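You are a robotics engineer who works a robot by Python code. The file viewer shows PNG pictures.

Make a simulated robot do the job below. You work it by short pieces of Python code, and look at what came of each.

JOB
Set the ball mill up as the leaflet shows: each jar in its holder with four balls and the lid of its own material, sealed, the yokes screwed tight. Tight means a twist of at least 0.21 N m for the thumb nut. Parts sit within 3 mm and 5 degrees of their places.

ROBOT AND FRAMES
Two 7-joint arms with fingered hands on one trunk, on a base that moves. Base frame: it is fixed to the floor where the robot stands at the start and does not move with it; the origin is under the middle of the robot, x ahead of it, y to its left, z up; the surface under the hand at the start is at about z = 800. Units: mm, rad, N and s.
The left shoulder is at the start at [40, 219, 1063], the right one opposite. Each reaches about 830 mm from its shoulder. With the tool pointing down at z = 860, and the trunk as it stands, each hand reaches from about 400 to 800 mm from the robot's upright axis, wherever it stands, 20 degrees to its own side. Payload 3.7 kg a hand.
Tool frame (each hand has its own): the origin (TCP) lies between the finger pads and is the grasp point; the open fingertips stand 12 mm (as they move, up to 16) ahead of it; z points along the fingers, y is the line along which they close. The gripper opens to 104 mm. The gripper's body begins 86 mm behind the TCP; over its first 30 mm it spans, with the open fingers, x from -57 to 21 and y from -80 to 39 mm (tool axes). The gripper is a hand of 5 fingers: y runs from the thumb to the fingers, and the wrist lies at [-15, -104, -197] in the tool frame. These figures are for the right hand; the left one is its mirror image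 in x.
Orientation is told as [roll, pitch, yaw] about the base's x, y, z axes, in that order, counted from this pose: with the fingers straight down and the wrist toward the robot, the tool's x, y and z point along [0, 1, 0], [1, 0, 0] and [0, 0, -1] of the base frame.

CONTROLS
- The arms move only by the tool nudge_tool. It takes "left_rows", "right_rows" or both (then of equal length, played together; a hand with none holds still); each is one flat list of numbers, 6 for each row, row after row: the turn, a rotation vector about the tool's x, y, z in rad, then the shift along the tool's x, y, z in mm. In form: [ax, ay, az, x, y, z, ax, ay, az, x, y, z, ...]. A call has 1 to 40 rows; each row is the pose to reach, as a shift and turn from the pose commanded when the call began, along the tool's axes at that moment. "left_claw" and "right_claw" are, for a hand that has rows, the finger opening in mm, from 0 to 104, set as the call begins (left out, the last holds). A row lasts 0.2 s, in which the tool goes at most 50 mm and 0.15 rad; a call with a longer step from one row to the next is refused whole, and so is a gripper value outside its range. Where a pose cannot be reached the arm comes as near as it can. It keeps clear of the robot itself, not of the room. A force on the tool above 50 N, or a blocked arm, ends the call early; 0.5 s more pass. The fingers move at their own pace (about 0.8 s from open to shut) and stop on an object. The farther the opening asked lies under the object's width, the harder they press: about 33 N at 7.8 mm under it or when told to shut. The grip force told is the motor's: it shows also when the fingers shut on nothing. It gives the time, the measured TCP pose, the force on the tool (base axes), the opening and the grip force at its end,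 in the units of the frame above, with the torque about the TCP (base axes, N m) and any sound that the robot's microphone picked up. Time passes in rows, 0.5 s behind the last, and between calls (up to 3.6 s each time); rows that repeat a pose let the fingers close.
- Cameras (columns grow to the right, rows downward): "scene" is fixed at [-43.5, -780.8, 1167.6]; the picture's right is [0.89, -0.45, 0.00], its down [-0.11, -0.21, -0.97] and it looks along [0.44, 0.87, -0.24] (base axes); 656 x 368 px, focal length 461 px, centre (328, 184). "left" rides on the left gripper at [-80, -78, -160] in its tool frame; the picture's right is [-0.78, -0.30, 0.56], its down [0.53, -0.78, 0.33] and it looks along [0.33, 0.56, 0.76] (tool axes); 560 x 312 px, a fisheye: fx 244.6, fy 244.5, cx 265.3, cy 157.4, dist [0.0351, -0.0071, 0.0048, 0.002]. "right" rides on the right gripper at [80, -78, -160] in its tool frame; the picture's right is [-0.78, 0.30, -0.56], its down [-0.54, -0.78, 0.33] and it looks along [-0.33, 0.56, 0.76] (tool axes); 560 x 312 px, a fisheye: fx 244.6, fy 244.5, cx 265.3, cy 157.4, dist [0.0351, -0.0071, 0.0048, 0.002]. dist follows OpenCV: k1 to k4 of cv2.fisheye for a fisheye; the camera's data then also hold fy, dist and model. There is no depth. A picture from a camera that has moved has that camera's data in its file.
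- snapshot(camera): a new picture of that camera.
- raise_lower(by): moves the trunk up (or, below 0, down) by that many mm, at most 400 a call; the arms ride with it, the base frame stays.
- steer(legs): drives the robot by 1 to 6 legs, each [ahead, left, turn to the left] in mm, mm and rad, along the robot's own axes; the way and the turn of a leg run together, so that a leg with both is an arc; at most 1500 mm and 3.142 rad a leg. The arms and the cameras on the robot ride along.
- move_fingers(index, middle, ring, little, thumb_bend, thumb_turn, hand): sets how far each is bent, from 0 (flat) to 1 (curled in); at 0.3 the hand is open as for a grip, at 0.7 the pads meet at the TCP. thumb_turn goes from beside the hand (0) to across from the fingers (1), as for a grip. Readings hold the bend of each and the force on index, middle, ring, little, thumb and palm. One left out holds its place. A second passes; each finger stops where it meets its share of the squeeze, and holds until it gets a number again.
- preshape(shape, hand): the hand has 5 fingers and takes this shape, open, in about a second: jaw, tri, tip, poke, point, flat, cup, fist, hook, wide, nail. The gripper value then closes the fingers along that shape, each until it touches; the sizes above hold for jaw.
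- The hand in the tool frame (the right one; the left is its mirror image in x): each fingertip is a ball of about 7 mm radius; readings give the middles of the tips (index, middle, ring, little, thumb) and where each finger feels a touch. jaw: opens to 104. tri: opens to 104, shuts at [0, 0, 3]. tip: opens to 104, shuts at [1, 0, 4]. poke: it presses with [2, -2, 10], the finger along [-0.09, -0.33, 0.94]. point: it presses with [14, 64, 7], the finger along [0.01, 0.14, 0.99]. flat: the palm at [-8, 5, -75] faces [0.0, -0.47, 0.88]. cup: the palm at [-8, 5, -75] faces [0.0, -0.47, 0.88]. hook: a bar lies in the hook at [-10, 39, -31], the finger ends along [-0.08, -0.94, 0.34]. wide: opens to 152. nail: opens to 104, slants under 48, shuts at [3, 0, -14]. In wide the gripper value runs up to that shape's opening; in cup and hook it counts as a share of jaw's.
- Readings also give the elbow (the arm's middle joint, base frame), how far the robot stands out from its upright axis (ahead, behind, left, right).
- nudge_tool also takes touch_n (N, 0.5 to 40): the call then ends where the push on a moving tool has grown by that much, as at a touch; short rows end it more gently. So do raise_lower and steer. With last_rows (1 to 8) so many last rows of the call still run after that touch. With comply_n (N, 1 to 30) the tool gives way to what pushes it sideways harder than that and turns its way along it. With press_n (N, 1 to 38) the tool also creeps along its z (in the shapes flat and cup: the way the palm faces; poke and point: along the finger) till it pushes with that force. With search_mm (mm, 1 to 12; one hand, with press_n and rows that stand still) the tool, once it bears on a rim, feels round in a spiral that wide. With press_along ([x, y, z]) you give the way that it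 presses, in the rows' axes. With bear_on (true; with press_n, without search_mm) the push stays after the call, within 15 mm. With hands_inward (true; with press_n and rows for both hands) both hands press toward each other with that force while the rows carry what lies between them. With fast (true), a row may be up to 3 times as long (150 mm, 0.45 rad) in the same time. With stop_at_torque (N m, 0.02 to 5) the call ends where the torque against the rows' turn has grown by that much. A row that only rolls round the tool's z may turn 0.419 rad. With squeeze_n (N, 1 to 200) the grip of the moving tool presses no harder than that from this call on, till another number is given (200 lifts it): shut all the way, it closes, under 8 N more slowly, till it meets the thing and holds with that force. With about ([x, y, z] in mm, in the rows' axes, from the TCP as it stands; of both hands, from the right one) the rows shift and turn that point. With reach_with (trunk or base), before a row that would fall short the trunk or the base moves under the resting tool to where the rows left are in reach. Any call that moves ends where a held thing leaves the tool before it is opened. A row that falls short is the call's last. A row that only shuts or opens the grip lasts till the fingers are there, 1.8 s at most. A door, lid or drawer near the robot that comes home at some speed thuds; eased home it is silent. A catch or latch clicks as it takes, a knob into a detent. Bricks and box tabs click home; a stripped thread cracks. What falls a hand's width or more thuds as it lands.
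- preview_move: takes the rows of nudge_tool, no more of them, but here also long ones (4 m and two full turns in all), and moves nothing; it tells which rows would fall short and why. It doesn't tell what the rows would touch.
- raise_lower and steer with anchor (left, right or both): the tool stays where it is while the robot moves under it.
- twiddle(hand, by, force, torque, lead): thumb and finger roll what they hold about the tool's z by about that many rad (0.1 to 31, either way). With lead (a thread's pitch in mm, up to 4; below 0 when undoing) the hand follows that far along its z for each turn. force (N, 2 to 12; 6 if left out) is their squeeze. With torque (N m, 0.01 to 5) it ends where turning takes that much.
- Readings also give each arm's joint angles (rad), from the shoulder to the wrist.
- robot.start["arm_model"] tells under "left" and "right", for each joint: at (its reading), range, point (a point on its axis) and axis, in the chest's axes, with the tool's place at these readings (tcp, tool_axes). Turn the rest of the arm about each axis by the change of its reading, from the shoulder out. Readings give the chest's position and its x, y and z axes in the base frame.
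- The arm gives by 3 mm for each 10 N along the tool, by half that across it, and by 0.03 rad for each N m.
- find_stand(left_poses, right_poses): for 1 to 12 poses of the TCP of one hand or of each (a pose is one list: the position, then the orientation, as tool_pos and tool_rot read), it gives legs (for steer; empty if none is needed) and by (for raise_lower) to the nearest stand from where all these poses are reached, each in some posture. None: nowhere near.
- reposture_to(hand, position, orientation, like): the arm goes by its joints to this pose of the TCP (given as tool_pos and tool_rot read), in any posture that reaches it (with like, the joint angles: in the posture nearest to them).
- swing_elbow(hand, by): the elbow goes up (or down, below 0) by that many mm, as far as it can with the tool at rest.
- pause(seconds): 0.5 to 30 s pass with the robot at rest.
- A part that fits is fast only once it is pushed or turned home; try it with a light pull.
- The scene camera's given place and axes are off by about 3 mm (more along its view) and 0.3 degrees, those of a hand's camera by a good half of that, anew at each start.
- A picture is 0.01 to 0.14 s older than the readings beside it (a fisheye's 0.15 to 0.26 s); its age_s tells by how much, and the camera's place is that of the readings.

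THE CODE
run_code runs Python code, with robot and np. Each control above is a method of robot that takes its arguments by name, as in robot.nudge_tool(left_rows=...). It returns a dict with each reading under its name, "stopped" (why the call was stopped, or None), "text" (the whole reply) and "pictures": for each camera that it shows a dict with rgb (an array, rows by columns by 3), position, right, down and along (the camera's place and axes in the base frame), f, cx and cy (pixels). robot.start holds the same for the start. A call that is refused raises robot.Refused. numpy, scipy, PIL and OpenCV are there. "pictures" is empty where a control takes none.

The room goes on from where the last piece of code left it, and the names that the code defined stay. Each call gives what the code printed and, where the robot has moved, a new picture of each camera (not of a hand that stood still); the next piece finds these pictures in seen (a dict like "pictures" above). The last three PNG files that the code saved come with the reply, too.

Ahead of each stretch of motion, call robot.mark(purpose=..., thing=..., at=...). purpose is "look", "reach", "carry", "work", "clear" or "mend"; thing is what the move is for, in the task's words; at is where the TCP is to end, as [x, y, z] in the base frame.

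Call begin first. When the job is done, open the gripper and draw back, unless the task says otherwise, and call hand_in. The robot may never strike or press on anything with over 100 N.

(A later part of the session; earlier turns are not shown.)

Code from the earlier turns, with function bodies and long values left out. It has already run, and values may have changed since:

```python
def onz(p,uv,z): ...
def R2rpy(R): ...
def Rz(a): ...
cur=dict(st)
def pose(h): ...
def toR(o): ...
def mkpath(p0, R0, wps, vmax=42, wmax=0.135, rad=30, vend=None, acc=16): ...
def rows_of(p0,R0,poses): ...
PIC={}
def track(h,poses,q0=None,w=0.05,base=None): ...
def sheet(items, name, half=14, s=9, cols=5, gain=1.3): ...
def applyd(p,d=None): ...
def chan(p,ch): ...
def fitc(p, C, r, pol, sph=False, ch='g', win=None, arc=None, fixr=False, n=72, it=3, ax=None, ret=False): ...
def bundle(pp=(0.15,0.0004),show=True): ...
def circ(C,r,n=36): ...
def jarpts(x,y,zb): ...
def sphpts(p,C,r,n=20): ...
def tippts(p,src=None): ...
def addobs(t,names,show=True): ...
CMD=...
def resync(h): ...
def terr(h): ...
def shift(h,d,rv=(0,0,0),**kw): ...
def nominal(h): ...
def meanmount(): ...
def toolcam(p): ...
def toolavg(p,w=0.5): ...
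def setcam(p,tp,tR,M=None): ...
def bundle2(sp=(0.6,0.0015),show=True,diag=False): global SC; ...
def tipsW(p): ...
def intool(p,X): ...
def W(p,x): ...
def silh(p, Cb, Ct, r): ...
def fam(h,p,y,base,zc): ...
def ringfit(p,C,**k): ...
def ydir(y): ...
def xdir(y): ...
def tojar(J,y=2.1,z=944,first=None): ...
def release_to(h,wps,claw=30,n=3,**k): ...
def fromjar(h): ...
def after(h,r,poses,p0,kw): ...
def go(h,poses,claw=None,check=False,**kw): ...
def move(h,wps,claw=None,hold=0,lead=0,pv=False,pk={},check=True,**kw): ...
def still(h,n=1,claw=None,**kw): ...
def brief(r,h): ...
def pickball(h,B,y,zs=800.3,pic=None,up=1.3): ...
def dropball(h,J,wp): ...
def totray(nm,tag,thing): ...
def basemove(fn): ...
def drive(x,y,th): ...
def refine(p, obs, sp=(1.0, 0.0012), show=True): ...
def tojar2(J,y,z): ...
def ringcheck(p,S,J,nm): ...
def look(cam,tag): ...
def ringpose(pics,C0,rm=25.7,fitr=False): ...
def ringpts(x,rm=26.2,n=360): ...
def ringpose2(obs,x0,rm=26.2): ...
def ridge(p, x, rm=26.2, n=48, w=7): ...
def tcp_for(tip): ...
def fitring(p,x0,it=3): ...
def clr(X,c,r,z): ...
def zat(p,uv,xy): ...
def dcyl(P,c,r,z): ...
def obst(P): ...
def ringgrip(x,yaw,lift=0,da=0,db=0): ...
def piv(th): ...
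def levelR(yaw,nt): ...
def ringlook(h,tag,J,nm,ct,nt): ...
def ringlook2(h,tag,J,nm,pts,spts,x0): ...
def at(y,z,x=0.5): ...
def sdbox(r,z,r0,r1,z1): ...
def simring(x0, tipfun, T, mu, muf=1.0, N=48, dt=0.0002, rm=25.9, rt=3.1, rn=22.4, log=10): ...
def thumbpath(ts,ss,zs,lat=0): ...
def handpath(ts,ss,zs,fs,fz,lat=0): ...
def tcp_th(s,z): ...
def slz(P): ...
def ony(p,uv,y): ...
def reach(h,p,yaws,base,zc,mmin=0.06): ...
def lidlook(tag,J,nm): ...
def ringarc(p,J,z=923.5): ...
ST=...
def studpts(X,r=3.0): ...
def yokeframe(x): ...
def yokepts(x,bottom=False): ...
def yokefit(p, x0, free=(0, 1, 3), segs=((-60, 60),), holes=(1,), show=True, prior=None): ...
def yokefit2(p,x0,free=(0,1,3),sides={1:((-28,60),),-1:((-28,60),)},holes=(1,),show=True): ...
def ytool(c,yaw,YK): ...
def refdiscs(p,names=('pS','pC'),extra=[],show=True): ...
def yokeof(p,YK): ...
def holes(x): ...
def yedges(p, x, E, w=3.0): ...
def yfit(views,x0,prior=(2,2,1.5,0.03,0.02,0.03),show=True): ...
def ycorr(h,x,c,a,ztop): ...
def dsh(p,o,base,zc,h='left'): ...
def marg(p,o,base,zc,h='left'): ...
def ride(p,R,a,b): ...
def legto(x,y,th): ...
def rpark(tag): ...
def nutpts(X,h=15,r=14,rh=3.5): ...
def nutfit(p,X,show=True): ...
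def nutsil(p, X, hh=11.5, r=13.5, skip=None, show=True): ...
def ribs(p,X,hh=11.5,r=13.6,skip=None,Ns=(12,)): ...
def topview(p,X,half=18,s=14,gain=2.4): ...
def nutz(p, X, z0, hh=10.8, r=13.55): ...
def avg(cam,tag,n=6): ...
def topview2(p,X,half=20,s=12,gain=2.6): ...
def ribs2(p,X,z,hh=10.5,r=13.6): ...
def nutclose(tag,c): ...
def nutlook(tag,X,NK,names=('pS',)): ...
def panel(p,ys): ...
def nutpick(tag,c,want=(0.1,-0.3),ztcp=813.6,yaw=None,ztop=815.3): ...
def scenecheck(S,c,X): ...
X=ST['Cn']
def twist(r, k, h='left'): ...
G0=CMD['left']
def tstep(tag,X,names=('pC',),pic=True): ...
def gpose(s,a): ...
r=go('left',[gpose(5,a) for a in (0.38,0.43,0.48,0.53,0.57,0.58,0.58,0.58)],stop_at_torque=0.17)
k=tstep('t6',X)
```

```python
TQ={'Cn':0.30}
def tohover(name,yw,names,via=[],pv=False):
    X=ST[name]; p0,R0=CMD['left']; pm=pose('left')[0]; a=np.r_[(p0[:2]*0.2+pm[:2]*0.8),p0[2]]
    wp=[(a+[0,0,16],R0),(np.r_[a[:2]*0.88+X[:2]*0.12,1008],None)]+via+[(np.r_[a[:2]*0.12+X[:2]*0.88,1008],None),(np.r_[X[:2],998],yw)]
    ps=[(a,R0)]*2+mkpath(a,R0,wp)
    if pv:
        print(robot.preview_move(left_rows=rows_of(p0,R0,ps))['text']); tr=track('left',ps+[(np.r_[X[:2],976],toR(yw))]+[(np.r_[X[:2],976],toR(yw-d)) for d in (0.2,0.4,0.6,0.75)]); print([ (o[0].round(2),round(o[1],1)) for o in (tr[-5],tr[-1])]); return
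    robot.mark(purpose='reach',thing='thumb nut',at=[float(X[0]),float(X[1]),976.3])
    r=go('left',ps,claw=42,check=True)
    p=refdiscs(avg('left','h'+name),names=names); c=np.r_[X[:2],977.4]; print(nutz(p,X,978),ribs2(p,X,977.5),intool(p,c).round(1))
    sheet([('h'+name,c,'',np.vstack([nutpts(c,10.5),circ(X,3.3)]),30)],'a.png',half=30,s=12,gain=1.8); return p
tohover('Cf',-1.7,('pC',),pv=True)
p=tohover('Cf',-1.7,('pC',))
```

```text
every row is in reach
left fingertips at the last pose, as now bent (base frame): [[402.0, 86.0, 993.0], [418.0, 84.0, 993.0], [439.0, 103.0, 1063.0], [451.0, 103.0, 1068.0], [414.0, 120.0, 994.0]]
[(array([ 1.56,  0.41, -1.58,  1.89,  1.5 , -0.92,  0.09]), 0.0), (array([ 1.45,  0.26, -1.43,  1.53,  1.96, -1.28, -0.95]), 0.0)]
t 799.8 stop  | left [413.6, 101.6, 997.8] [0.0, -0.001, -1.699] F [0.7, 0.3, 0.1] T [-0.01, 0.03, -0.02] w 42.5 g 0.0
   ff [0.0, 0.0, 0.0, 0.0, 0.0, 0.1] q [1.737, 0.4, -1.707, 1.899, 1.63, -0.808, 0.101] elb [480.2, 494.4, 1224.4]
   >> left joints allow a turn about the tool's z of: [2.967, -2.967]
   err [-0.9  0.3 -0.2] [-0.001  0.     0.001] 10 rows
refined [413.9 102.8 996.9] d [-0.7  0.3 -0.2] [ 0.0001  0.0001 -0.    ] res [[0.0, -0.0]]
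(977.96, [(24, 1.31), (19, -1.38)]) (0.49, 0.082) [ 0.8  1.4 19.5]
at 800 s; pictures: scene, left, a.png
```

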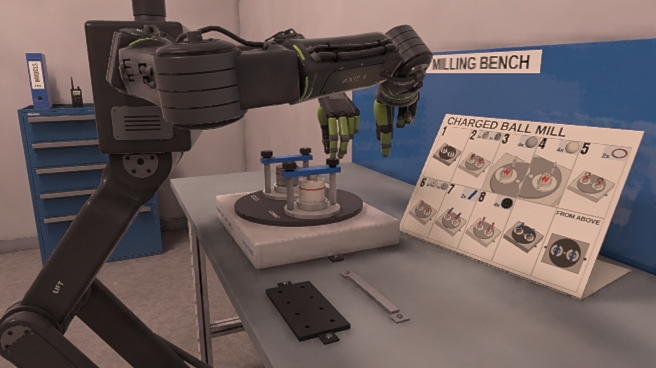

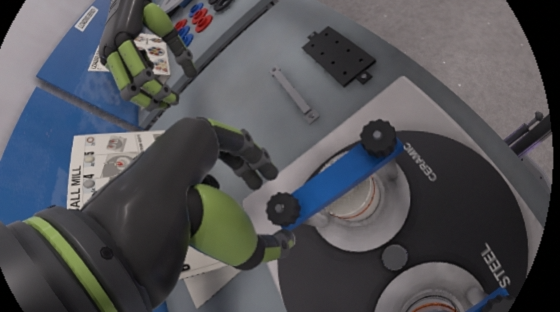

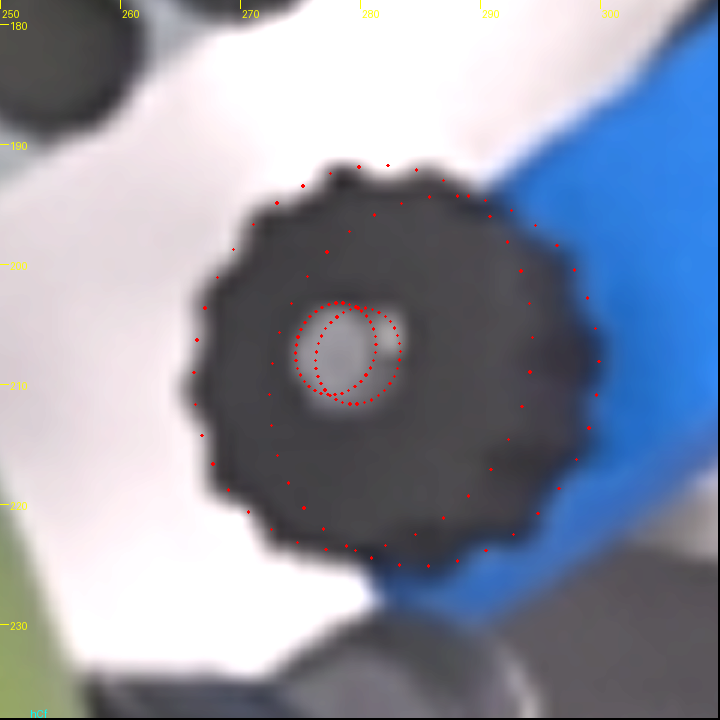

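```python
def downgrip(name,p,yw,names):
    X=ST[name]; c=np.r_[X[:2],977.4]; p0,R0=CMD['left']; dR=Rz(yw-R2rpy(p['eR'])[2]); R1=dR@R0
    d=c-(p['ep']+dR@p['eR']@np.array([-0.3,0,-1.2])); print('move',d.round(1))
    r=go('left',[(p0+np.r_[d[:2]*min(1,k*3),d[2]*k],R1) for k in (0.15,0.38,0.6,0.82,0.95,1.0)],touch_n=3)
    k=tstep('d'+name,X,names)
    if r['stopped'] or abs(k[0]+0.3)>1.8 or abs(k[1])>2.5 or abs(k[2]+1.2)>1.6: print('NOT CLOSED'); return k
    r=still('left',2,claw=5,squeeze_n=26); k=tstep('g'+name,X,names); twist(r,k); return k
k=downgrip('Cf',p,-1.75,('pC',))
```

```text
move [  0.9  -1.6 -20.7]
t 801.3 stop  | left [415.9, 100.3, 977.0] [0.002, 0.002, -1.75] F [0.6, 0.0, 0.3] T [0.0, 0.02, 0.01] w 42.5 g 0.1
   ff [0.0, 0.0, 0.0, 0.0, 0.1, 0.0] q [1.684, 0.391, -1.716, 1.869, 1.632, -0.796, 0.01] elb [481.2, 493.1, 1211.3]
   >> left joints allow a turn about the tool's z of: [2.793, -2.967]
   err [ 0.5  0.6 -0.3] [ 0.002 -0.002  0.001] 6 rows
   nut in tool [ 0.3 -0.3 -0.4] ribs (0.56, 0.074)
t 802.7 stop  | left [416.2, 100.8, 976.5] [0.001, 0.002, -1.75] F [0.2, 1.8, 0.9] T [-0.01, 0.0, 0.03] w 18.5 g 25.7
   ff [12.3, 9.1, 0.0, 0.1, 24.9, 0.0] q [1.684, 0.391, -1.717, 1.869, 1.632, -0.798, 0.012] elb [481.2, 493.1, 1211.3]
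   >> left_mean force: [0.51, 0.82, 0.31] / left_touch: [[-7.9, 13.5, 4.3], [7.3, 12.2, 2.8], -, -, [0.0, -13.8, 3.8]] / left joints allow a turn about the tool's z of: [2.793, -2.967]
   err [ 0.8  1.1 -0.8] [ 0.002 -0.001  0.001] 2 rows
   nut in tool [-0.4  0.4 -1. ] ribs (0.55, 0.072)
   twist 0.030 F tool [ 0.4 -0.9 -0.3] T tool [-0.01  0.   -0.03] tips [[-9.4, 17.6, 3.5], [9.2, 14.3, 2.8]] [-0.4, -18.8, 3.2]
at 803 s; pictures: scene, left, a.png
```

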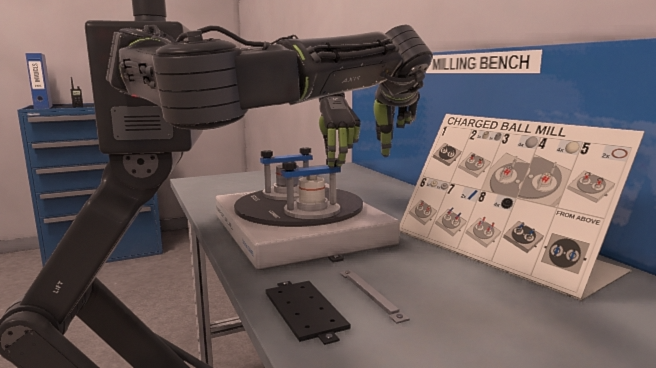

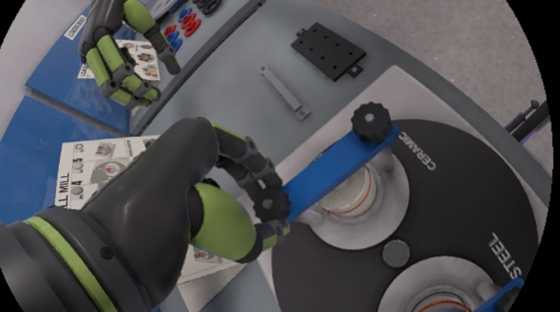

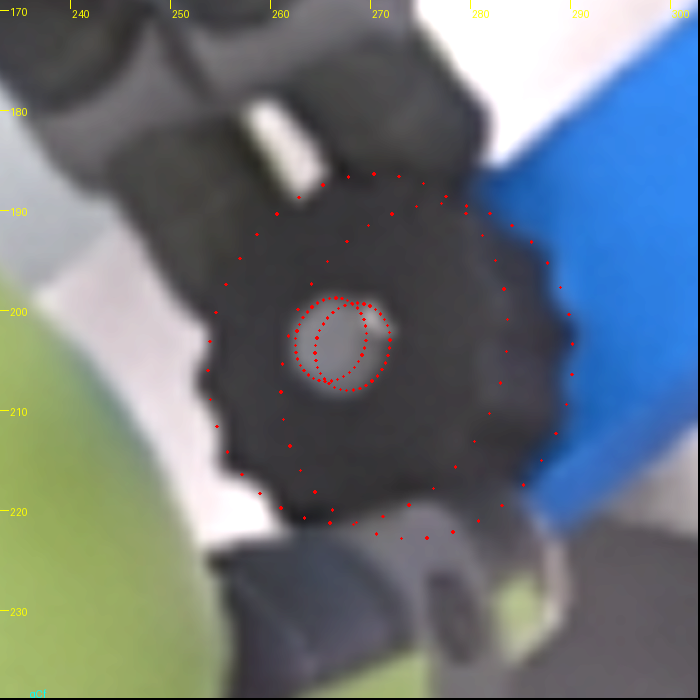

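```python
def tighten(name,names,amax=0.65,tq=0.27,s=4):
    global G0
    X=ST[name]; G0=CMD['left']
    robot.mark(purpose='work',thing='thumb nut',at=[float(X[0]),float(X[1]),976.3])
    A=np.arange(0.05,amax+1e-6,0.05)
    r=go('left',[gpose(s*min(1,(i+1)/3),a) for i,a in enumerate(A)]+[gpose(s,A[-1])],stop_at_torque=tq,check=True)
    k=tstep('w'+name,X,names); TQ[name]=twist(r,k); print('   turned',round(R2rpy(G0[1])[2]-cur['left_tool_rot'][2],3)); return r
r=tighten('Cf',('pC',))
```

```text
t 806.0 stop stopped in row 11 (left hand): the torque grew by the amount asked; th | left [417.1, 100.6, 975.3] [-0.008, -0.001, -2.249] F [-2.4, 3.7, 0.5] T [0.0, 0.03, 0.26] w 16.6 g 26.1
   ff [13.2, 18.0, 0.0, 0.1, 26.7, 0.1] q [1.546, 0.312, -1.562, 1.621, 1.979, -1.075, -0.757] elb [481.3, 467.1, 1173.4]
   >> left_touch: [[-8.3, 13.5, 3.9], [5.8, 11.8, 3.4], -, -, [-1.4, -12.9, 3.3]] / left joints allow a turn about the tool's z of: [2.269, -3.491]
   err [-2.3  1.6 -2. ] [0.005 0.007 0.152] 14 rows
   (resynced)
   nut in tool [-2.5  0.7 -1.7] ribs (0.6, -0.155)
   twist 0.266 F tool [-4.2 -1.4 -0.5] T tool [-0.02 -0.02 -0.26] tips [[-10.6, 17.3, 3.2], [9.2, 14.3, 2.8]] [-1.7, -18.8, 2.8]
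   turned 0.498
at 806 s; pictures: scene, left, a.png
```

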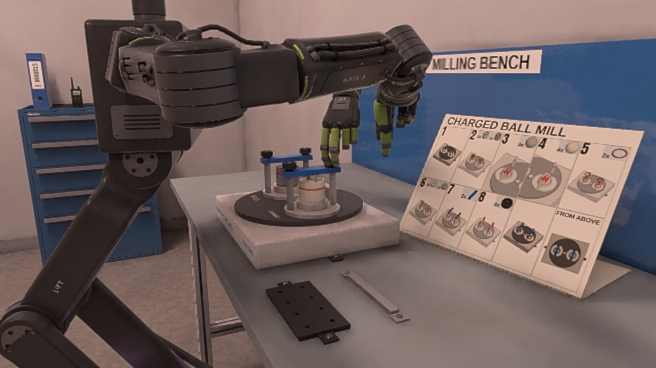

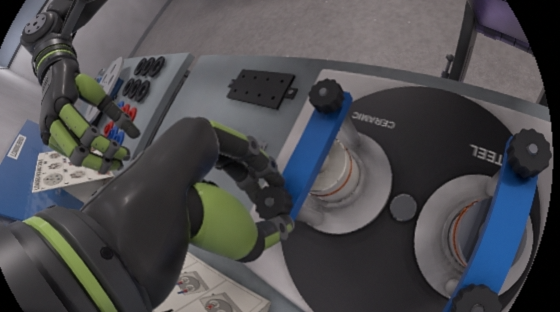

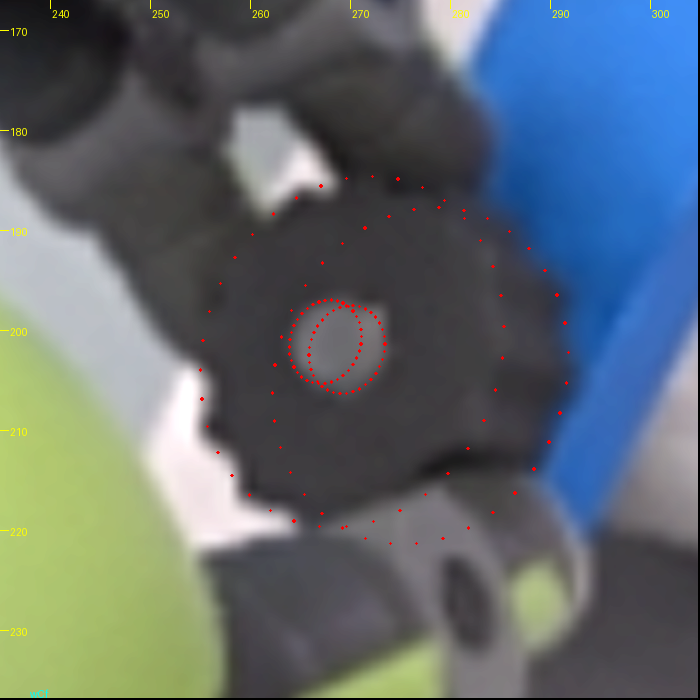

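```python
p0,R0=CMD['left']; r=go('left',[(p0,Rz(-a)@R0) for a in (0.04,0.08,0.08)],stop_at_torque=0.09)
k=tstep('wCf2',ST['Cf']); TQ['Cf']=twist(r,k)
```

```text
t 806.7 stop  | left [416.9, 100.3, 975.3] [-0.004, -0.004, -2.319] F [-0.1, 4.3, -1.1] T [-0.03, -0.02, 0.34] w 16.7 g 25.9
   ff [12.6, 17.7, 0.0, 0.1, 27.1, 0.0] q [1.532, 0.295, -1.545, 1.59, 2.002, -1.121, -0.838] elb [481.8, 457.2, 1170.8]
   >> left_touch: [[-9.0, 14.3, 3.5], [5.9, 14.0, 2.6], -, -, [-0.8, -12.6, 3.1]] / left joints allow a turn about the tool's z of: [2.269, -3.491]
   err [-0.2 -0.3  0. ] [-0.005 -0.001  0.01 ] 3 rows
   nut in tool [-2.6  1.  -1.5] ribs (0.51, 0.247)
   twist 0.351 F tool [-3.  -3.1  1.1] T tool [-0.01  0.04 -0.34] tips [[-10.6, 17.3, 3.2], [9.2, 14.3, 2.8]] [-0.8, -18.3, 2.6]
at 807 s; pictures: scene, left, a.png
```

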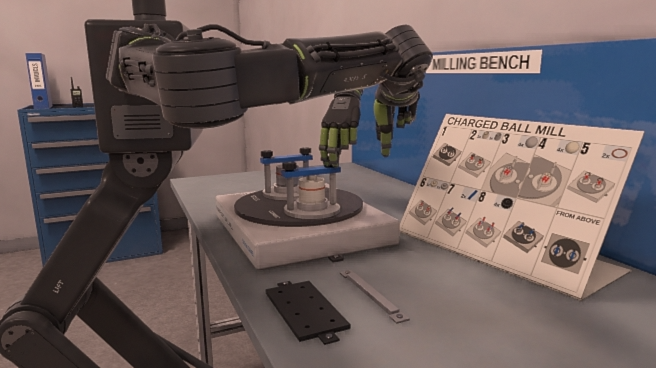

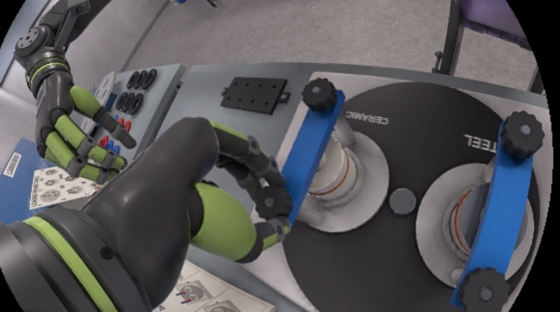

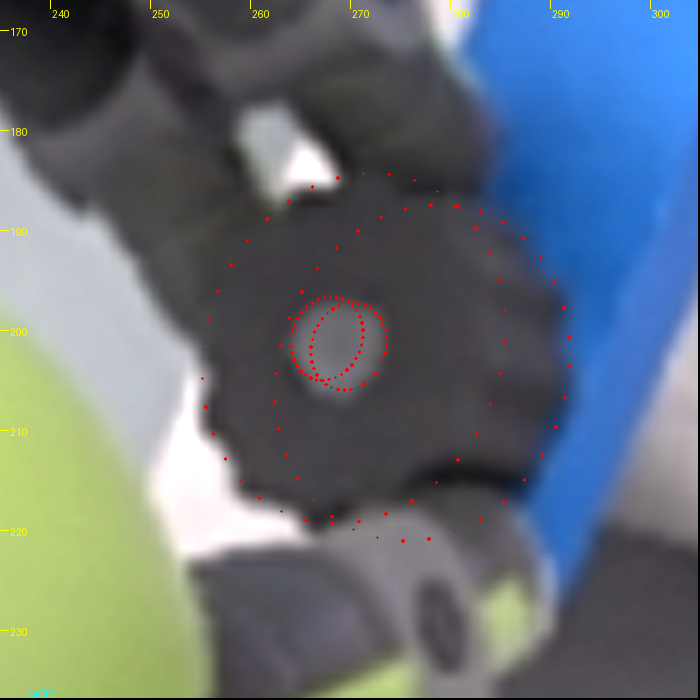

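```python
p=PIC['wCf2']; print('Sf',ribs2(p,ST['Sf'],977.5),'Sn',ribs2(p,ST['Sn'],977.5))
for yw in (-1.7,-2.0,-2.2): print(yw); tohover('Sf',yw,('pS',),pv=True)
for yw in (-1.9,-2.1,-2.3): print(yw); tohover('Sn',yw,('pS',),pv=True)
```

```text
Sf (0.22, 0.102) Sn (0.48, 0.041)
-1.7
every row is in reach
left fingertips at the last pose, as now bent (base frame): [[409.0, 245.0, 994.0], [429.0, 245.0, 995.0], [447.0, 261.0, 1064.0], [459.0, 262.0, 1068.0], [423.0, 279.0, 995.0]]
[(array([ 1.46,  0.95, -1.48,  2.23,  1.62, -0.97, -0.16]), 0.0), (array([ 1.41,  0.76, -1.4 ,  1.93,  2.03, -1.32, -1.04]), 0.0)]
-2.0
every row is in reach
left fingertips at the last pose, as now bent (base frame): [[405.0, 250.0, 994.0], [424.0, 243.0, 995.0], [446.0, 254.0, 1064.0], [458.0, 251.0, 1069.0], [428.0, 277.0, 995.0]]
[(array([ 1.41,  0.89, -1.41,  2.11,  1.83, -1.09, -0.57]), 0.0), (array([ 1.4 ,  0.65, -1.37,  1.83,  2.08, -1.51, -1.29]), 0.0)]
-2.2
every row is in reach
left fingertips at the last pose, as now bent (base frame): [[403.0, 253.0, 994.0], [420.0, 243.0, 995.0], [444.0, 249.0, 1064.0], [455.0, 244.0, 1069.0], [432.0, 276.0, 995.0]]
[(array([ 1.39,  0.83, -1.38,  2.03,  1.93, -1.2 , -0.79]), 0.0), (array([ 1.4 ,  0.59, -1.38,  1.77,  2.1 , -1.62, -1.44]), 0.0)]
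-1.9
every row is in reach
left fingertips at the last pose, as now bent (base frame): [[306.0, 252.0, 994.0], [325.0, 248.0, 995.0], [347.0, 261.0, 1064.0], [359.0, 259.0, 1068.0], [327.0, 282.0, 995.0]]
[(array([ 1.47,  0.91, -1.51,  2.49,  1.54, -0.96, -0.04]), 0.0), (array([ 1.43,  0.72, -1.45,  2.21,  2.01, -1.25, -0.93]), 0.0)]
-2.1
every row is in reach
left fingertips at the last pose, as now bent (base frame): [[304.0, 256.0, 994.0], [322.0, 247.0, 995.0], [345.0, 256.0, 1064.0], [357.0, 252.0, 1068.0], [330.0, 281.0, 995.0]]
[(array([ 1.43,  0.87, -1.46,  2.41,  1.71, -1.02, -0.32]), 0.0), (array([ 1.4 ,  0.64, -1.42,  2.15,  2.05, -1.37, -1.09]), 0.0)]
-2.3
every row is in reach
left fingertips at the last pose, as now bent (base frame): [[302.0, 260.0, 994.0], [319.0, 248.0, 995.0], [343.0, 251.0, 1064.0], [353.0, 245.0, 1068.0], [333.0, 279.0, 995.0]]
[(array([ 1.4 ,  0.82, -1.42,  2.34,  1.84, -1.11, -0.57]), 0.0), (array([ 1.4 ,  0.57, -1.41,  2.1 ,  2.09, -1.49, -1.23]), 0.0)]
at 807 s; pictures: scene
```

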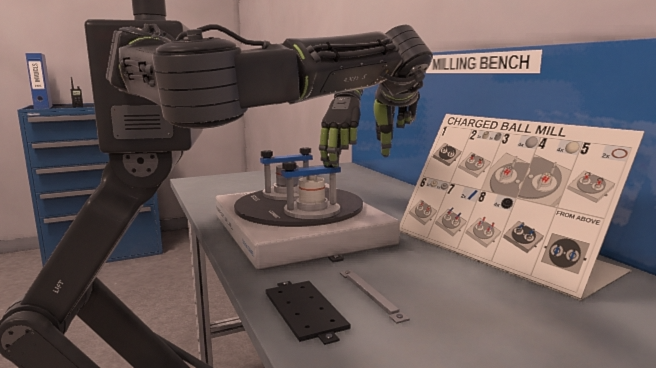

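```python
p=tohover('Sf',-1.73,('pS','pC'))
```

```text
t 809.7 stop  | left [423.9, 259.1, 1000.9] [0.002, -0.009, -1.728] F [0.2, 0.2, -0.3] T [-0.01, 0.03, 0.01] w 43.5 g 0.1
   ff [0.0, 0.0, 0.1, 0.1, 0.1, 0.0] q [1.677, 0.937, -1.621, 2.208, 1.766, -0.92, -0.213] elb [429.3, 656.9, 1201.9]
   >> left joints allow a turn about the tool's z of: [3.142, -2.618]
   err [ 2.9 -2.3  2.9] [-0.009 -0.001  0.002] 10 rows
refined [ 422.2  258.8 1001.2] d [-1.6 -0.5  0.1] [ 0.0001  0.0002 -0.0055] res [[-0.3, 0.1], [0.5, -0.3]]
(974.46, [(14, 2.74), (19, -1.31)]) (0.37, 0.077) [-1.7 -2.6 23.8]
at 810 s; pictures: scene, left, a.png
```

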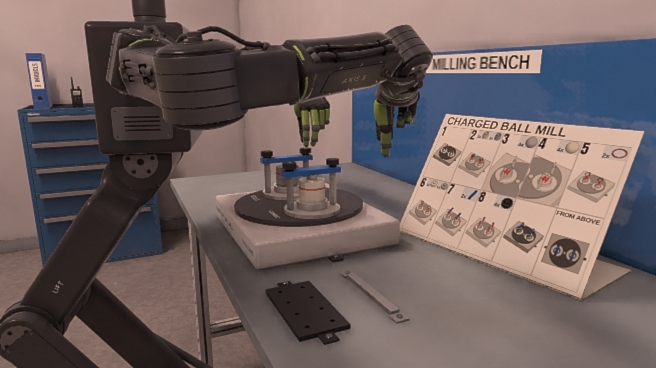

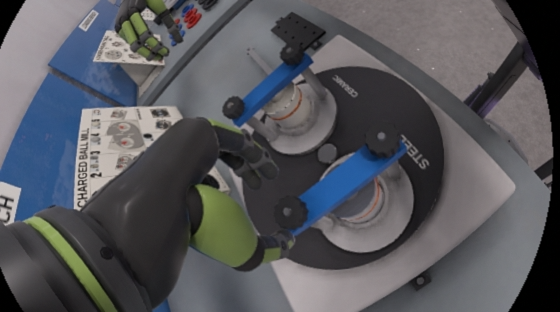

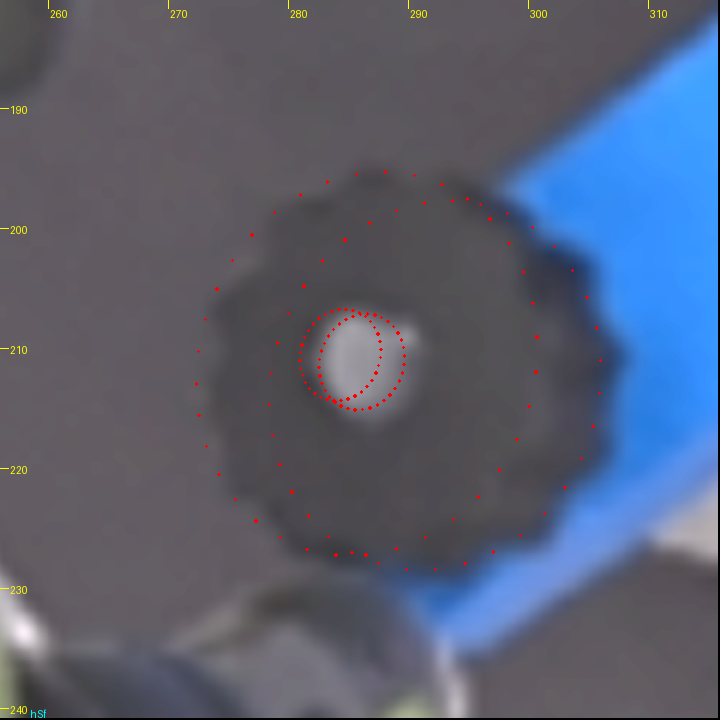

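```python
p=PIC['hSf']; f=fitc(p,ST['Sf'],3.2,-1,win=2.5,fixr=True); print(f['C'],f['uv'],f['res'])
c=nutsil(p,np.r_[ST['Sf'][:2],977.3],hh=10.5) if False else None
XS=ST['Sf'].copy(); q=onz(p,(285.7,211.1),980.5); print(q)
p['ep']=p['ep']+np.r_[(XS-q)[:2],0]; print(intool(p,np.r_[XS[:2],977.4]).round(1))
k=downgrip('Sf',p,-1.745,('pS',))
```

```text
[419.89477432 262.7360809  980.5       ] [286.02230298 211.05847712] 0.1829170283690993
[420.1644832  262.57776871 980.5       ]
[-2.7 -3.6 23.8]
move [ -1.7   3.8 -25. ]
t 811.4 stop  | left [419.8, 264.5, 973.1] [0.003, -0.004, -1.745] F [-0.1, 0.0, 0.0] T [-0.01, 0.03, -0.01] w 43.5 g 0.1
   ff [0.1, 0.0, 0.1, 0.1, 0.0, 0.1] q [1.616, 0.951, -1.651, 2.217, 1.709, -0.883, -0.243] elb [428.2, 657.6, 1186.9]
   >> left joints allow a turn about the tool's z of: [3.142, -2.618]
   err [ 0.5 -0.7  0.1] [-0.004 -0.002 -0.004] 6 rows
   nut in tool [-0.2  2.6 -4. ] ribs (0.53, 0.019)
NOT CLOSED
at 811 s; pictures: scene, left, a.png
```

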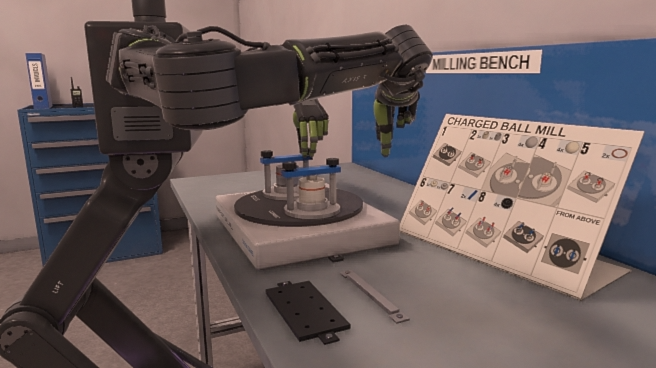

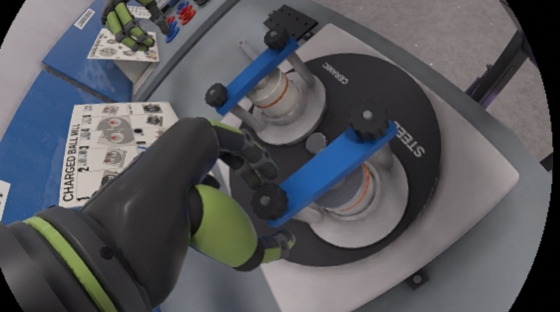

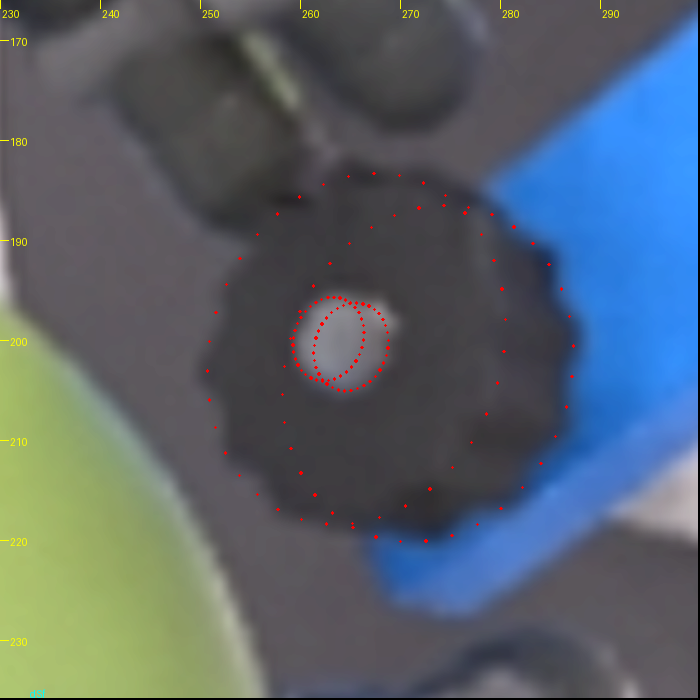

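```python
p0,R0=CMD['left']; r=go('left',[(p0+R0@(k-np.array([-0.3,0.2,-1.3])),R0)]*2,touch_n=3)
k=tstep('dSf2',ST['Sf'],('pS',))
if not r['stopped'] and abs(k[0]+0.3)<1.8 and abs(k[1])<2.2 and abs(k[2]+1.2)<1.6:
    r=still('left',2,claw=5,squeeze_n=26); k=tstep('gSf',ST['Sf'],('pS',)); twist(r,k)
```

```text
t 812.0 stop  | left [420.2, 261.8, 976.3] [0.003, -0.006, -1.745] F [-0.2, 0.2, 0.4] T [0.0, -0.04, 0.03] w 43.5 g 0.0
   ff [0.0, 0.0, 0.1, 0.0, 0.0, 0.0] q [1.621, 0.946, -1.646, 2.217, 1.71, -0.887, -0.236] elb [427.1, 657.1, 1186.5]
   >> left joints allow a turn about the tool's z of: [3.142, -2.618]
   err [ 1.3 -1.   0.6] [-0.006 -0.002 -0.004] 2 rows
   nut in tool [ 0.6  1.8 -1.2] ribs (0.45, 0.006)
t 813.5 stop  | left [419.8, 261.9, 976.2] [0.001, -0.006, -1.745] F [-1.0, -1.2, 0.0] T [0.0, 0.02, 0.01] w 19.4 g 23.1
   ff [9.9, 10.0, 0.0, 0.0, 18.4, 0.0] q [1.62, 0.946, -1.646, 2.218, 1.71, -0.885, -0.234] elb [431.2, 656.4, 1188.4]
   >> left_mean force: [-0.41, -0.11, 0.25] / left_touch: [[-7.3, 12.3, 4.6], [7.4, 13.3, 3.9], -, -, [1.2, -13.6, 2.5]] / left joints allow a turn about the tool's z of: [3.142, -2.618]
   err [ 0.9 -0.9  0.5] [-0.006  0.    -0.004] 2 rows
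   nut in tool [ 0.8  1.1 -1. ] ribs (0.51, 0.04)
   twist 0.011 F tool [-0.4  0.2 -0.2] T tool [-0.   -0.02 -0.01] tips [[-9.0, 16.5, 4.1], [8.6, 17.0, 4.0]] [-1.3, -18.2, 3.0]
at 814 s; pictures: scene, left, a.png
```

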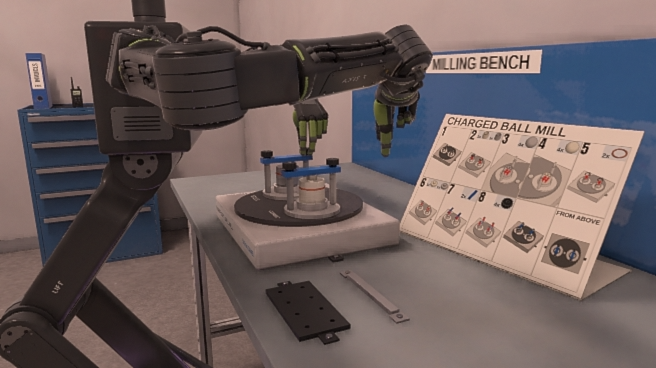

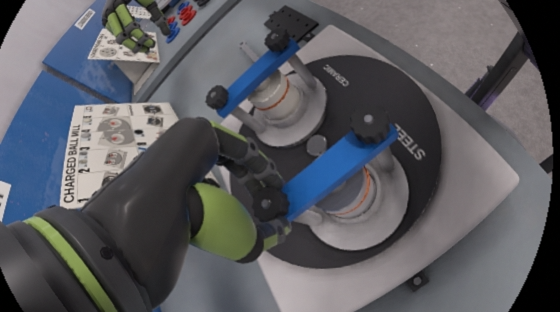

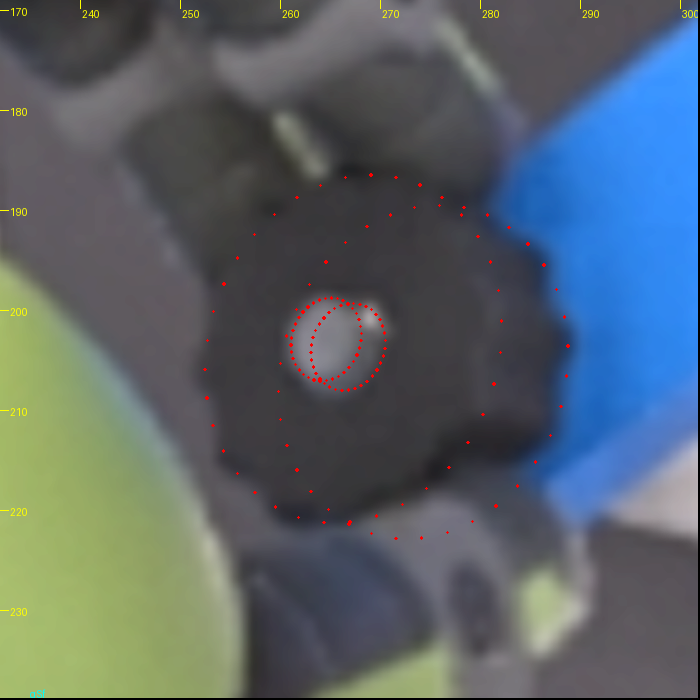

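```python
r=tighten('Sf',('pS',),amax=0.7,tq=0.30,s=4.5)
```

```text
t 816.7 stop stopped in row 9 (left hand): the torque grew by the amount asked; the | left [424.9, 260.0, 977.1] [0.001, -0.005, -2.129] F [-1.4, -1.8, -0.4] T [-0.07, 0.06, 0.22] w 17.5 g 25.7
   ff [16.2, 10.9, 0.0, 0.0, 21.7, 0.1] q [1.538, 0.855, -1.566, 2.039, 1.977, -1.059, -0.771] elb [444.5, 635.2, 1177.0]
   >> left_touch: [[-9.1, 14.9, 4.5], [5.9, 10.6, 2.8], -, -, [-0.5, -13.4, 1.8]] / left joints allow a turn about the tool's z of: [2.793, -2.967]
   err [ 1.5 -2.   1.4] [-0.004  0.003  0.312] 15 rows
   (resynced)
   nut in tool [-3.1  1.1 -1.6] ribs (0.55, 0.01)
   twist 0.213 F tool [-0.2  2.3  0.4] T tool [-0.09 -0.01 -0.22] tips [[-8.7, 18.5, 4.4], [9.8, 14.0, 3.6]] [0.3, -16.8, 2.1]
   turned 0.388
at 817 s; pictures: scene, left, a.png
```

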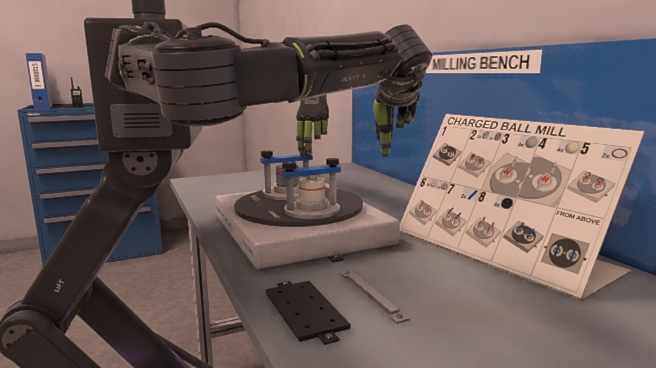

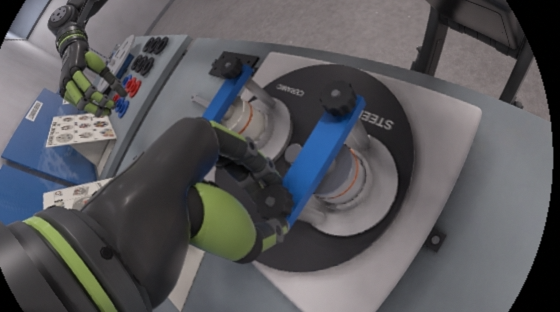

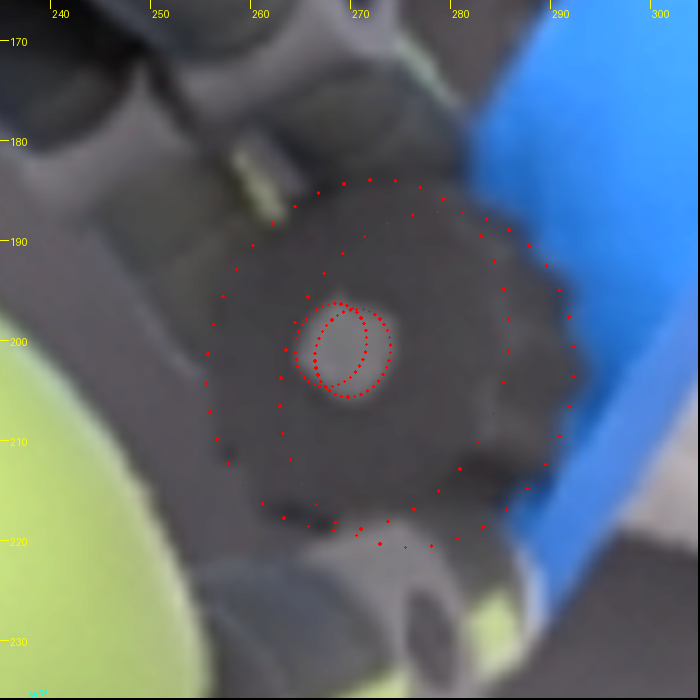

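```python
p0,R0=CMD['left']; r=go('left',[(p0-R0[:,0]*s,Rz(-a)@R0) for s,a in ((0,0),(0.3,0.03),(0.6,0.07),(1,0.11),(1,0.14),(1,0.14))],claw=5,squeeze_n=32,stop_at_torque=0.14)
k=tstep('wSf2',ST['Sf'],('pS',)); TQ['Sf']=twist(r,k)
```

```text
t 818.1 stop stopped in row 5 (left hand): the torque grew by the amount asked; the | left [424.9, 259.6, 977.1] [0.006, -0.005, -2.211] F [-1.7, -1.6, 0.1] T [-0.01, 0.08, 0.27] w 16.7 g 32.6
   ff [19.9, 16.5, 0.1, 0.0, 28.5, 0.0] q [1.524, 0.833, -1.548, 2.009, 2.007, -1.107, -0.859] elb [445.6, 624.3, 1176.1]
   >> left_touch: [[-5.9, 14.5, 4.8], [5.8, 11.1, 4.0], -, -, [1.1, -13.4, 2.0]] / left joints allow a turn about the tool's z of: [2.793, -3.142]
   err [ 0.8 -0.9  0. ] [-0.003 -0.004  0.058] 6 rows
   (resynced)
   nut in tool [-3.1  1.4 -0.3] ribs (0.31, -0.031)
   twist 0.263 F tool [-0.4  2.3 -0.1] T tool [-0.05 -0.06 -0.27] tips [[-6.0, 17.8, 4.1], [8.7, 13.0, 3.2]] [0.3, -16.8, 2.1]
at 818 s; pictures: scene, left, a.png
```

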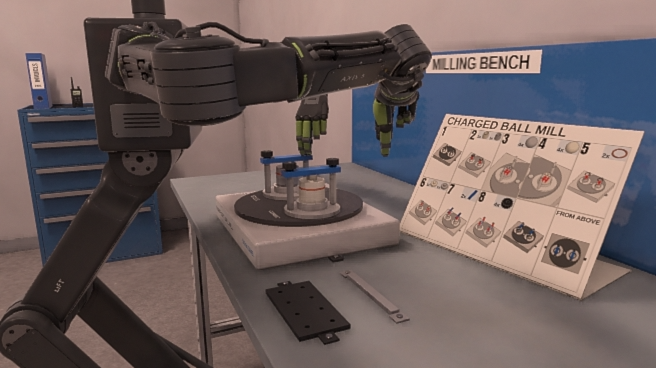

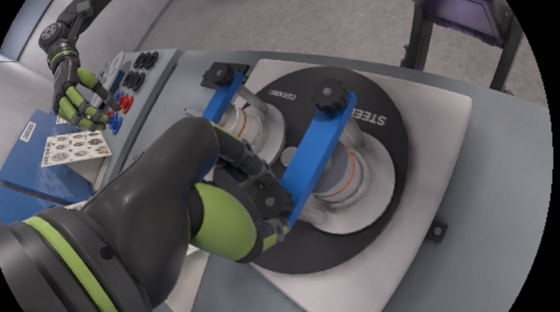

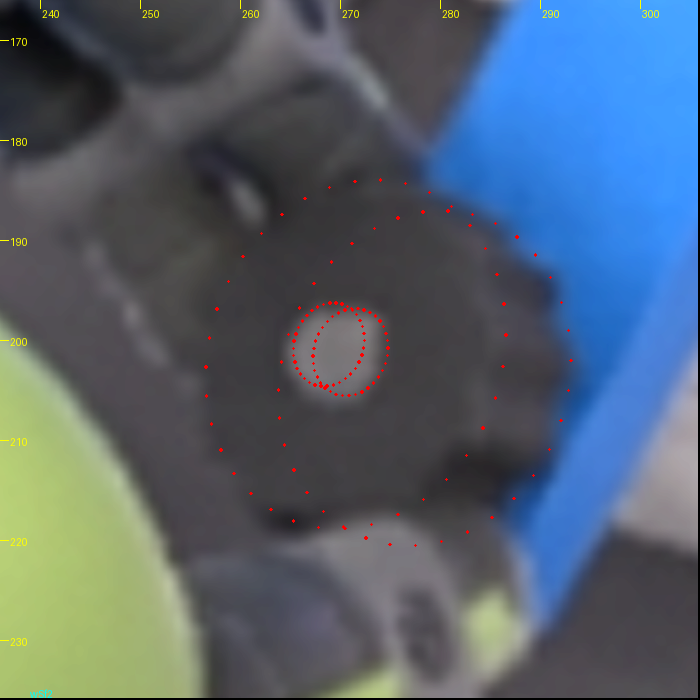

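```python
p0,R0=CMD['left']; r=go('left',[(p0,Rz(-a)@R0) for a in (0.03,0.06,0.06)])
k=tstep('wSf3',ST['Sf'],('pS',)); TQ['Sf']=twist(r,k)
```

```text
t 819.0 stop  | left [424.4, 258.1, 977.1] [0.004, -0.005, -2.264] F [1.1, -2.8, 0.2] T [-0.04, 0.0, 0.44] w 16.5 g 32.3
   ff [20.8, 13.8, 0.1, 0.0, 28.9, 0.1] q [1.517, 0.819, -1.538, 1.988, 2.03, -1.14, -0.915] elb [450.3, 619.4, 1174.1]
   >> left_touch: [[-8.8, 14.8, 3.6], [6.1, 10.3, 2.9], -, -, [0.1, -12.8, 2.3]] / left joints allow a turn about the tool's z of: [2.618, -3.142]
   err [-0.5 -1.5  0. ] [0.001 0.002 0.007] 3 rows
   nut in tool [-4.6  1.2 -0.9] ribs (0.36, -0.039)
   twist 0.430 F tool [ 2.6  1.5 -0.2] T tool [-0.03  0.03 -0.44] tips [[-8.5, 18.6, 3.6], [8.7, 13.0, 3.2]] [0.3, -16.8, 2.1]
at 819 s; pictures: scene, left, a.png
```

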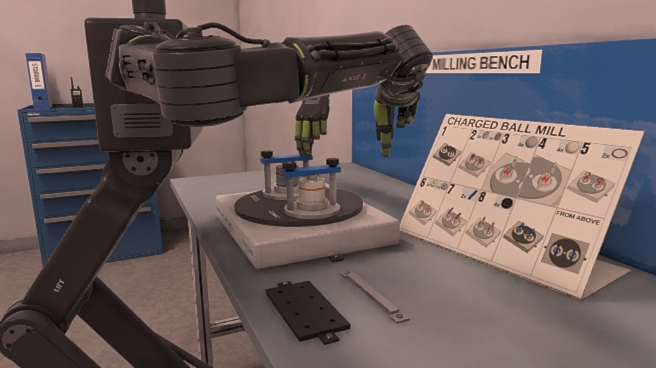

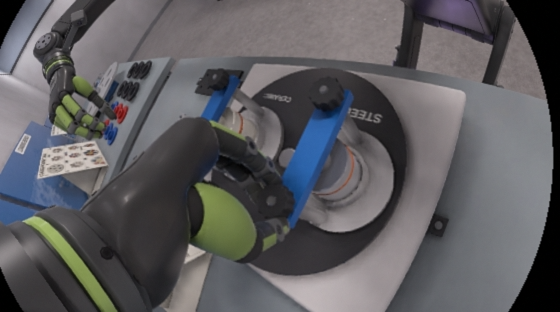

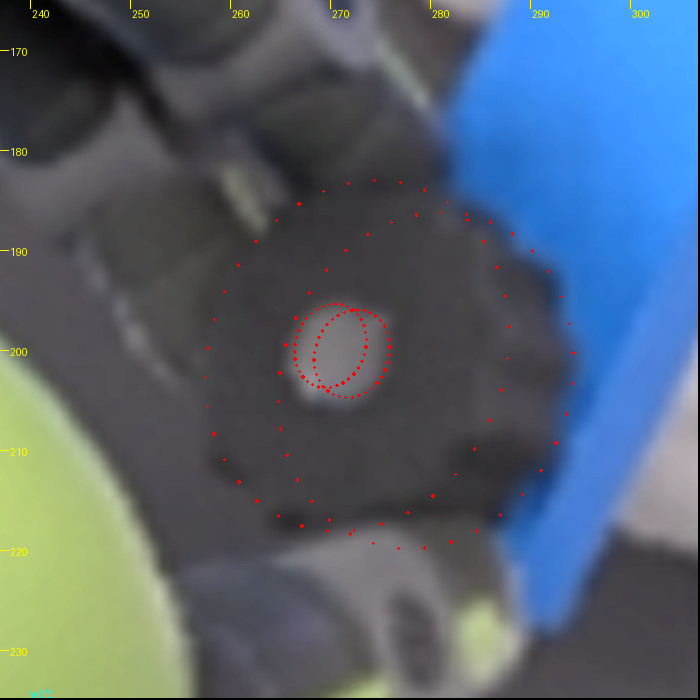

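```python
p=tohover('Sn',-2.315,('pS',))
f=fitc(p,ST['Sn'],3.2,-1,win=2.5,fixr=True); print(f['C'],f['uv'],f['res'])
```

```text
t 821.0 stop  | left [322.8, 268.0, 998.2] [-0.004, -0.001, -2.315] F [-0.3, 0.0, 0.3] T [0.02, 0.03, 0.02] w 41.5 g 0.0
   ff [0.0, 0.0, 0.1, 0.0, 0.0, 0.1] q [1.564, 0.826, -1.529, 2.327, 1.946, -1.051, -0.611] elb [448.2, 626.8, 1184.8]
   >> left joints allow a turn about the tool's z of: [3.142, -0.349]
   err [1.8 2.5 0.2] [ 0.002  0.004 -0.   ] 8 rows
refined [323.9 267.8 997.8] d [1.4 0.1 0.2] [ 0.     -0.0002  0.    ] res [[-0.0, 0.0]]
(976.93, [(2, 2.08), (16, 0.35)]) (0.38, 0.026) [-0.5  3.6 20.4]
[321.30772776 265.47918023 980.5       ] [278.74265964 204.55169756] 0.21460075399092737
at 821 s; pictures: scene, left, a.png
```

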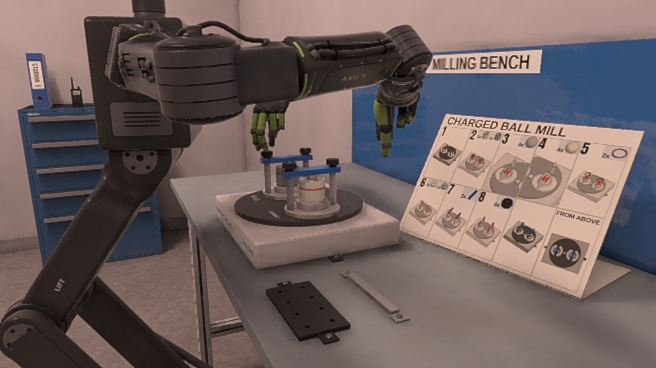

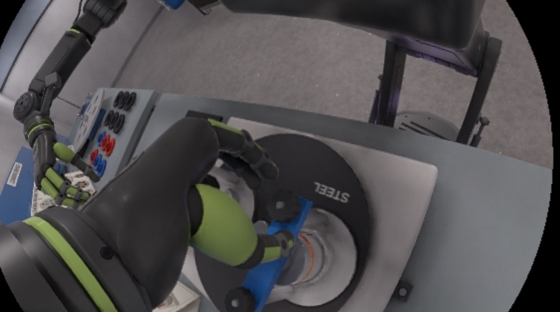

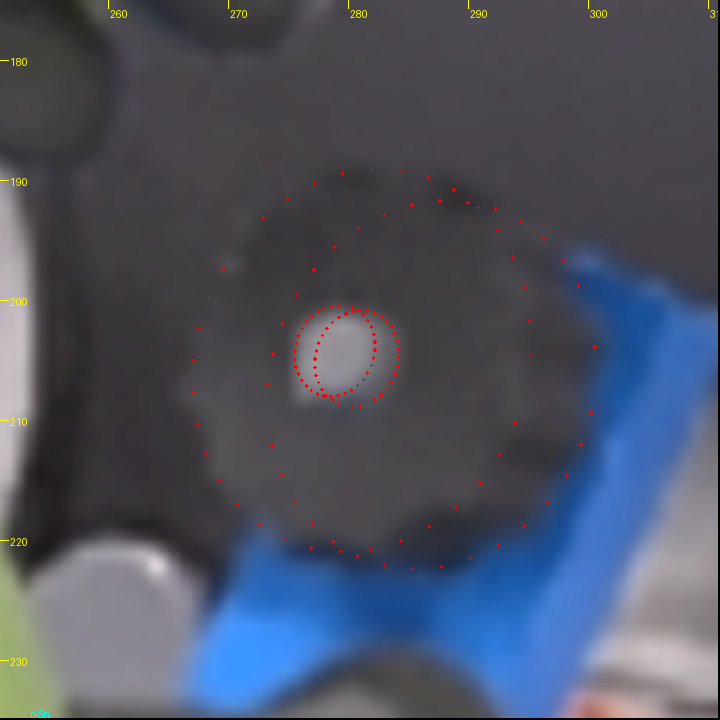

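```python
p=PIC['hSn']; p['ep']=p['ep']-0.55*np.array([1.8,2.5,0.2])
k=downgrip('Sn',p,-2.325,('pS',))
```

```text
move [ -1.7  -1.1 -21.5]
t 822.6 stop  | left [319.2, 266.0, 974.9] [0.0, 0.002, -2.331] F [0.9, -0.7, -0.6] T [-0.01, 0.0, -0.01] w 41.5 g 0.0
   ff [0.1, 0.1, 0.0, 0.1, 0.0, 0.0] q [1.532, 0.819, -1.581, 2.33, 1.887, -1.014, -0.634] elb [449.6, 621.5, 1179.0]
   >> left joints allow a turn about the tool's z of: [3.142, -0.349]
   err [-0.1  1.6 -1.6] [ 0.001 -0.001 -0.007] 6 rows
   nut in tool [ 0.9 -0.6 -1.8] ribs (0.26, 0.042)
t 824.1 stop  | left [320.2, 266.9, 974.2] [-0.001, 0.001, -2.333] F [-1.5, 2.1, 0.5] T [-0.03, 0.07, -0.07] w 16.8 g 25.9
   ff [11.3, 12.3, 0.0, 0.0, 24.5, 0.0] q [1.531, 0.819, -1.581, 2.33, 1.888, -1.016, -0.635] elb [449.6, 621.5, 1179.0]
   >> left_mean force: [-0.35, 0.8, 0.21] / left_touch: [[-6.6, 10.8, 4.3], [9.0, 13.3, 3.9], -, -, [1.7, -14.4, 2.8]] / left joints allow a turn about the tool's z of: [3.142, -0.349]
   err [ 0.9  2.5 -2.3] [ 0.001  0.    -0.009] 2 rows
   nut in tool [ 1.9 -0.1 -3. ] ribs (0.2, 0.164)
   twist -0.071 F tool [-0.8 -0.3 -0.2] T tool [-0.07 -0.03  0.07] tips [[-8.8, 15.4, 4.5], [8.8, 16.7, 4.5]] [0.0, -17.9, 2.4]
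at 824 s; pictures: scene, left, a.png
```

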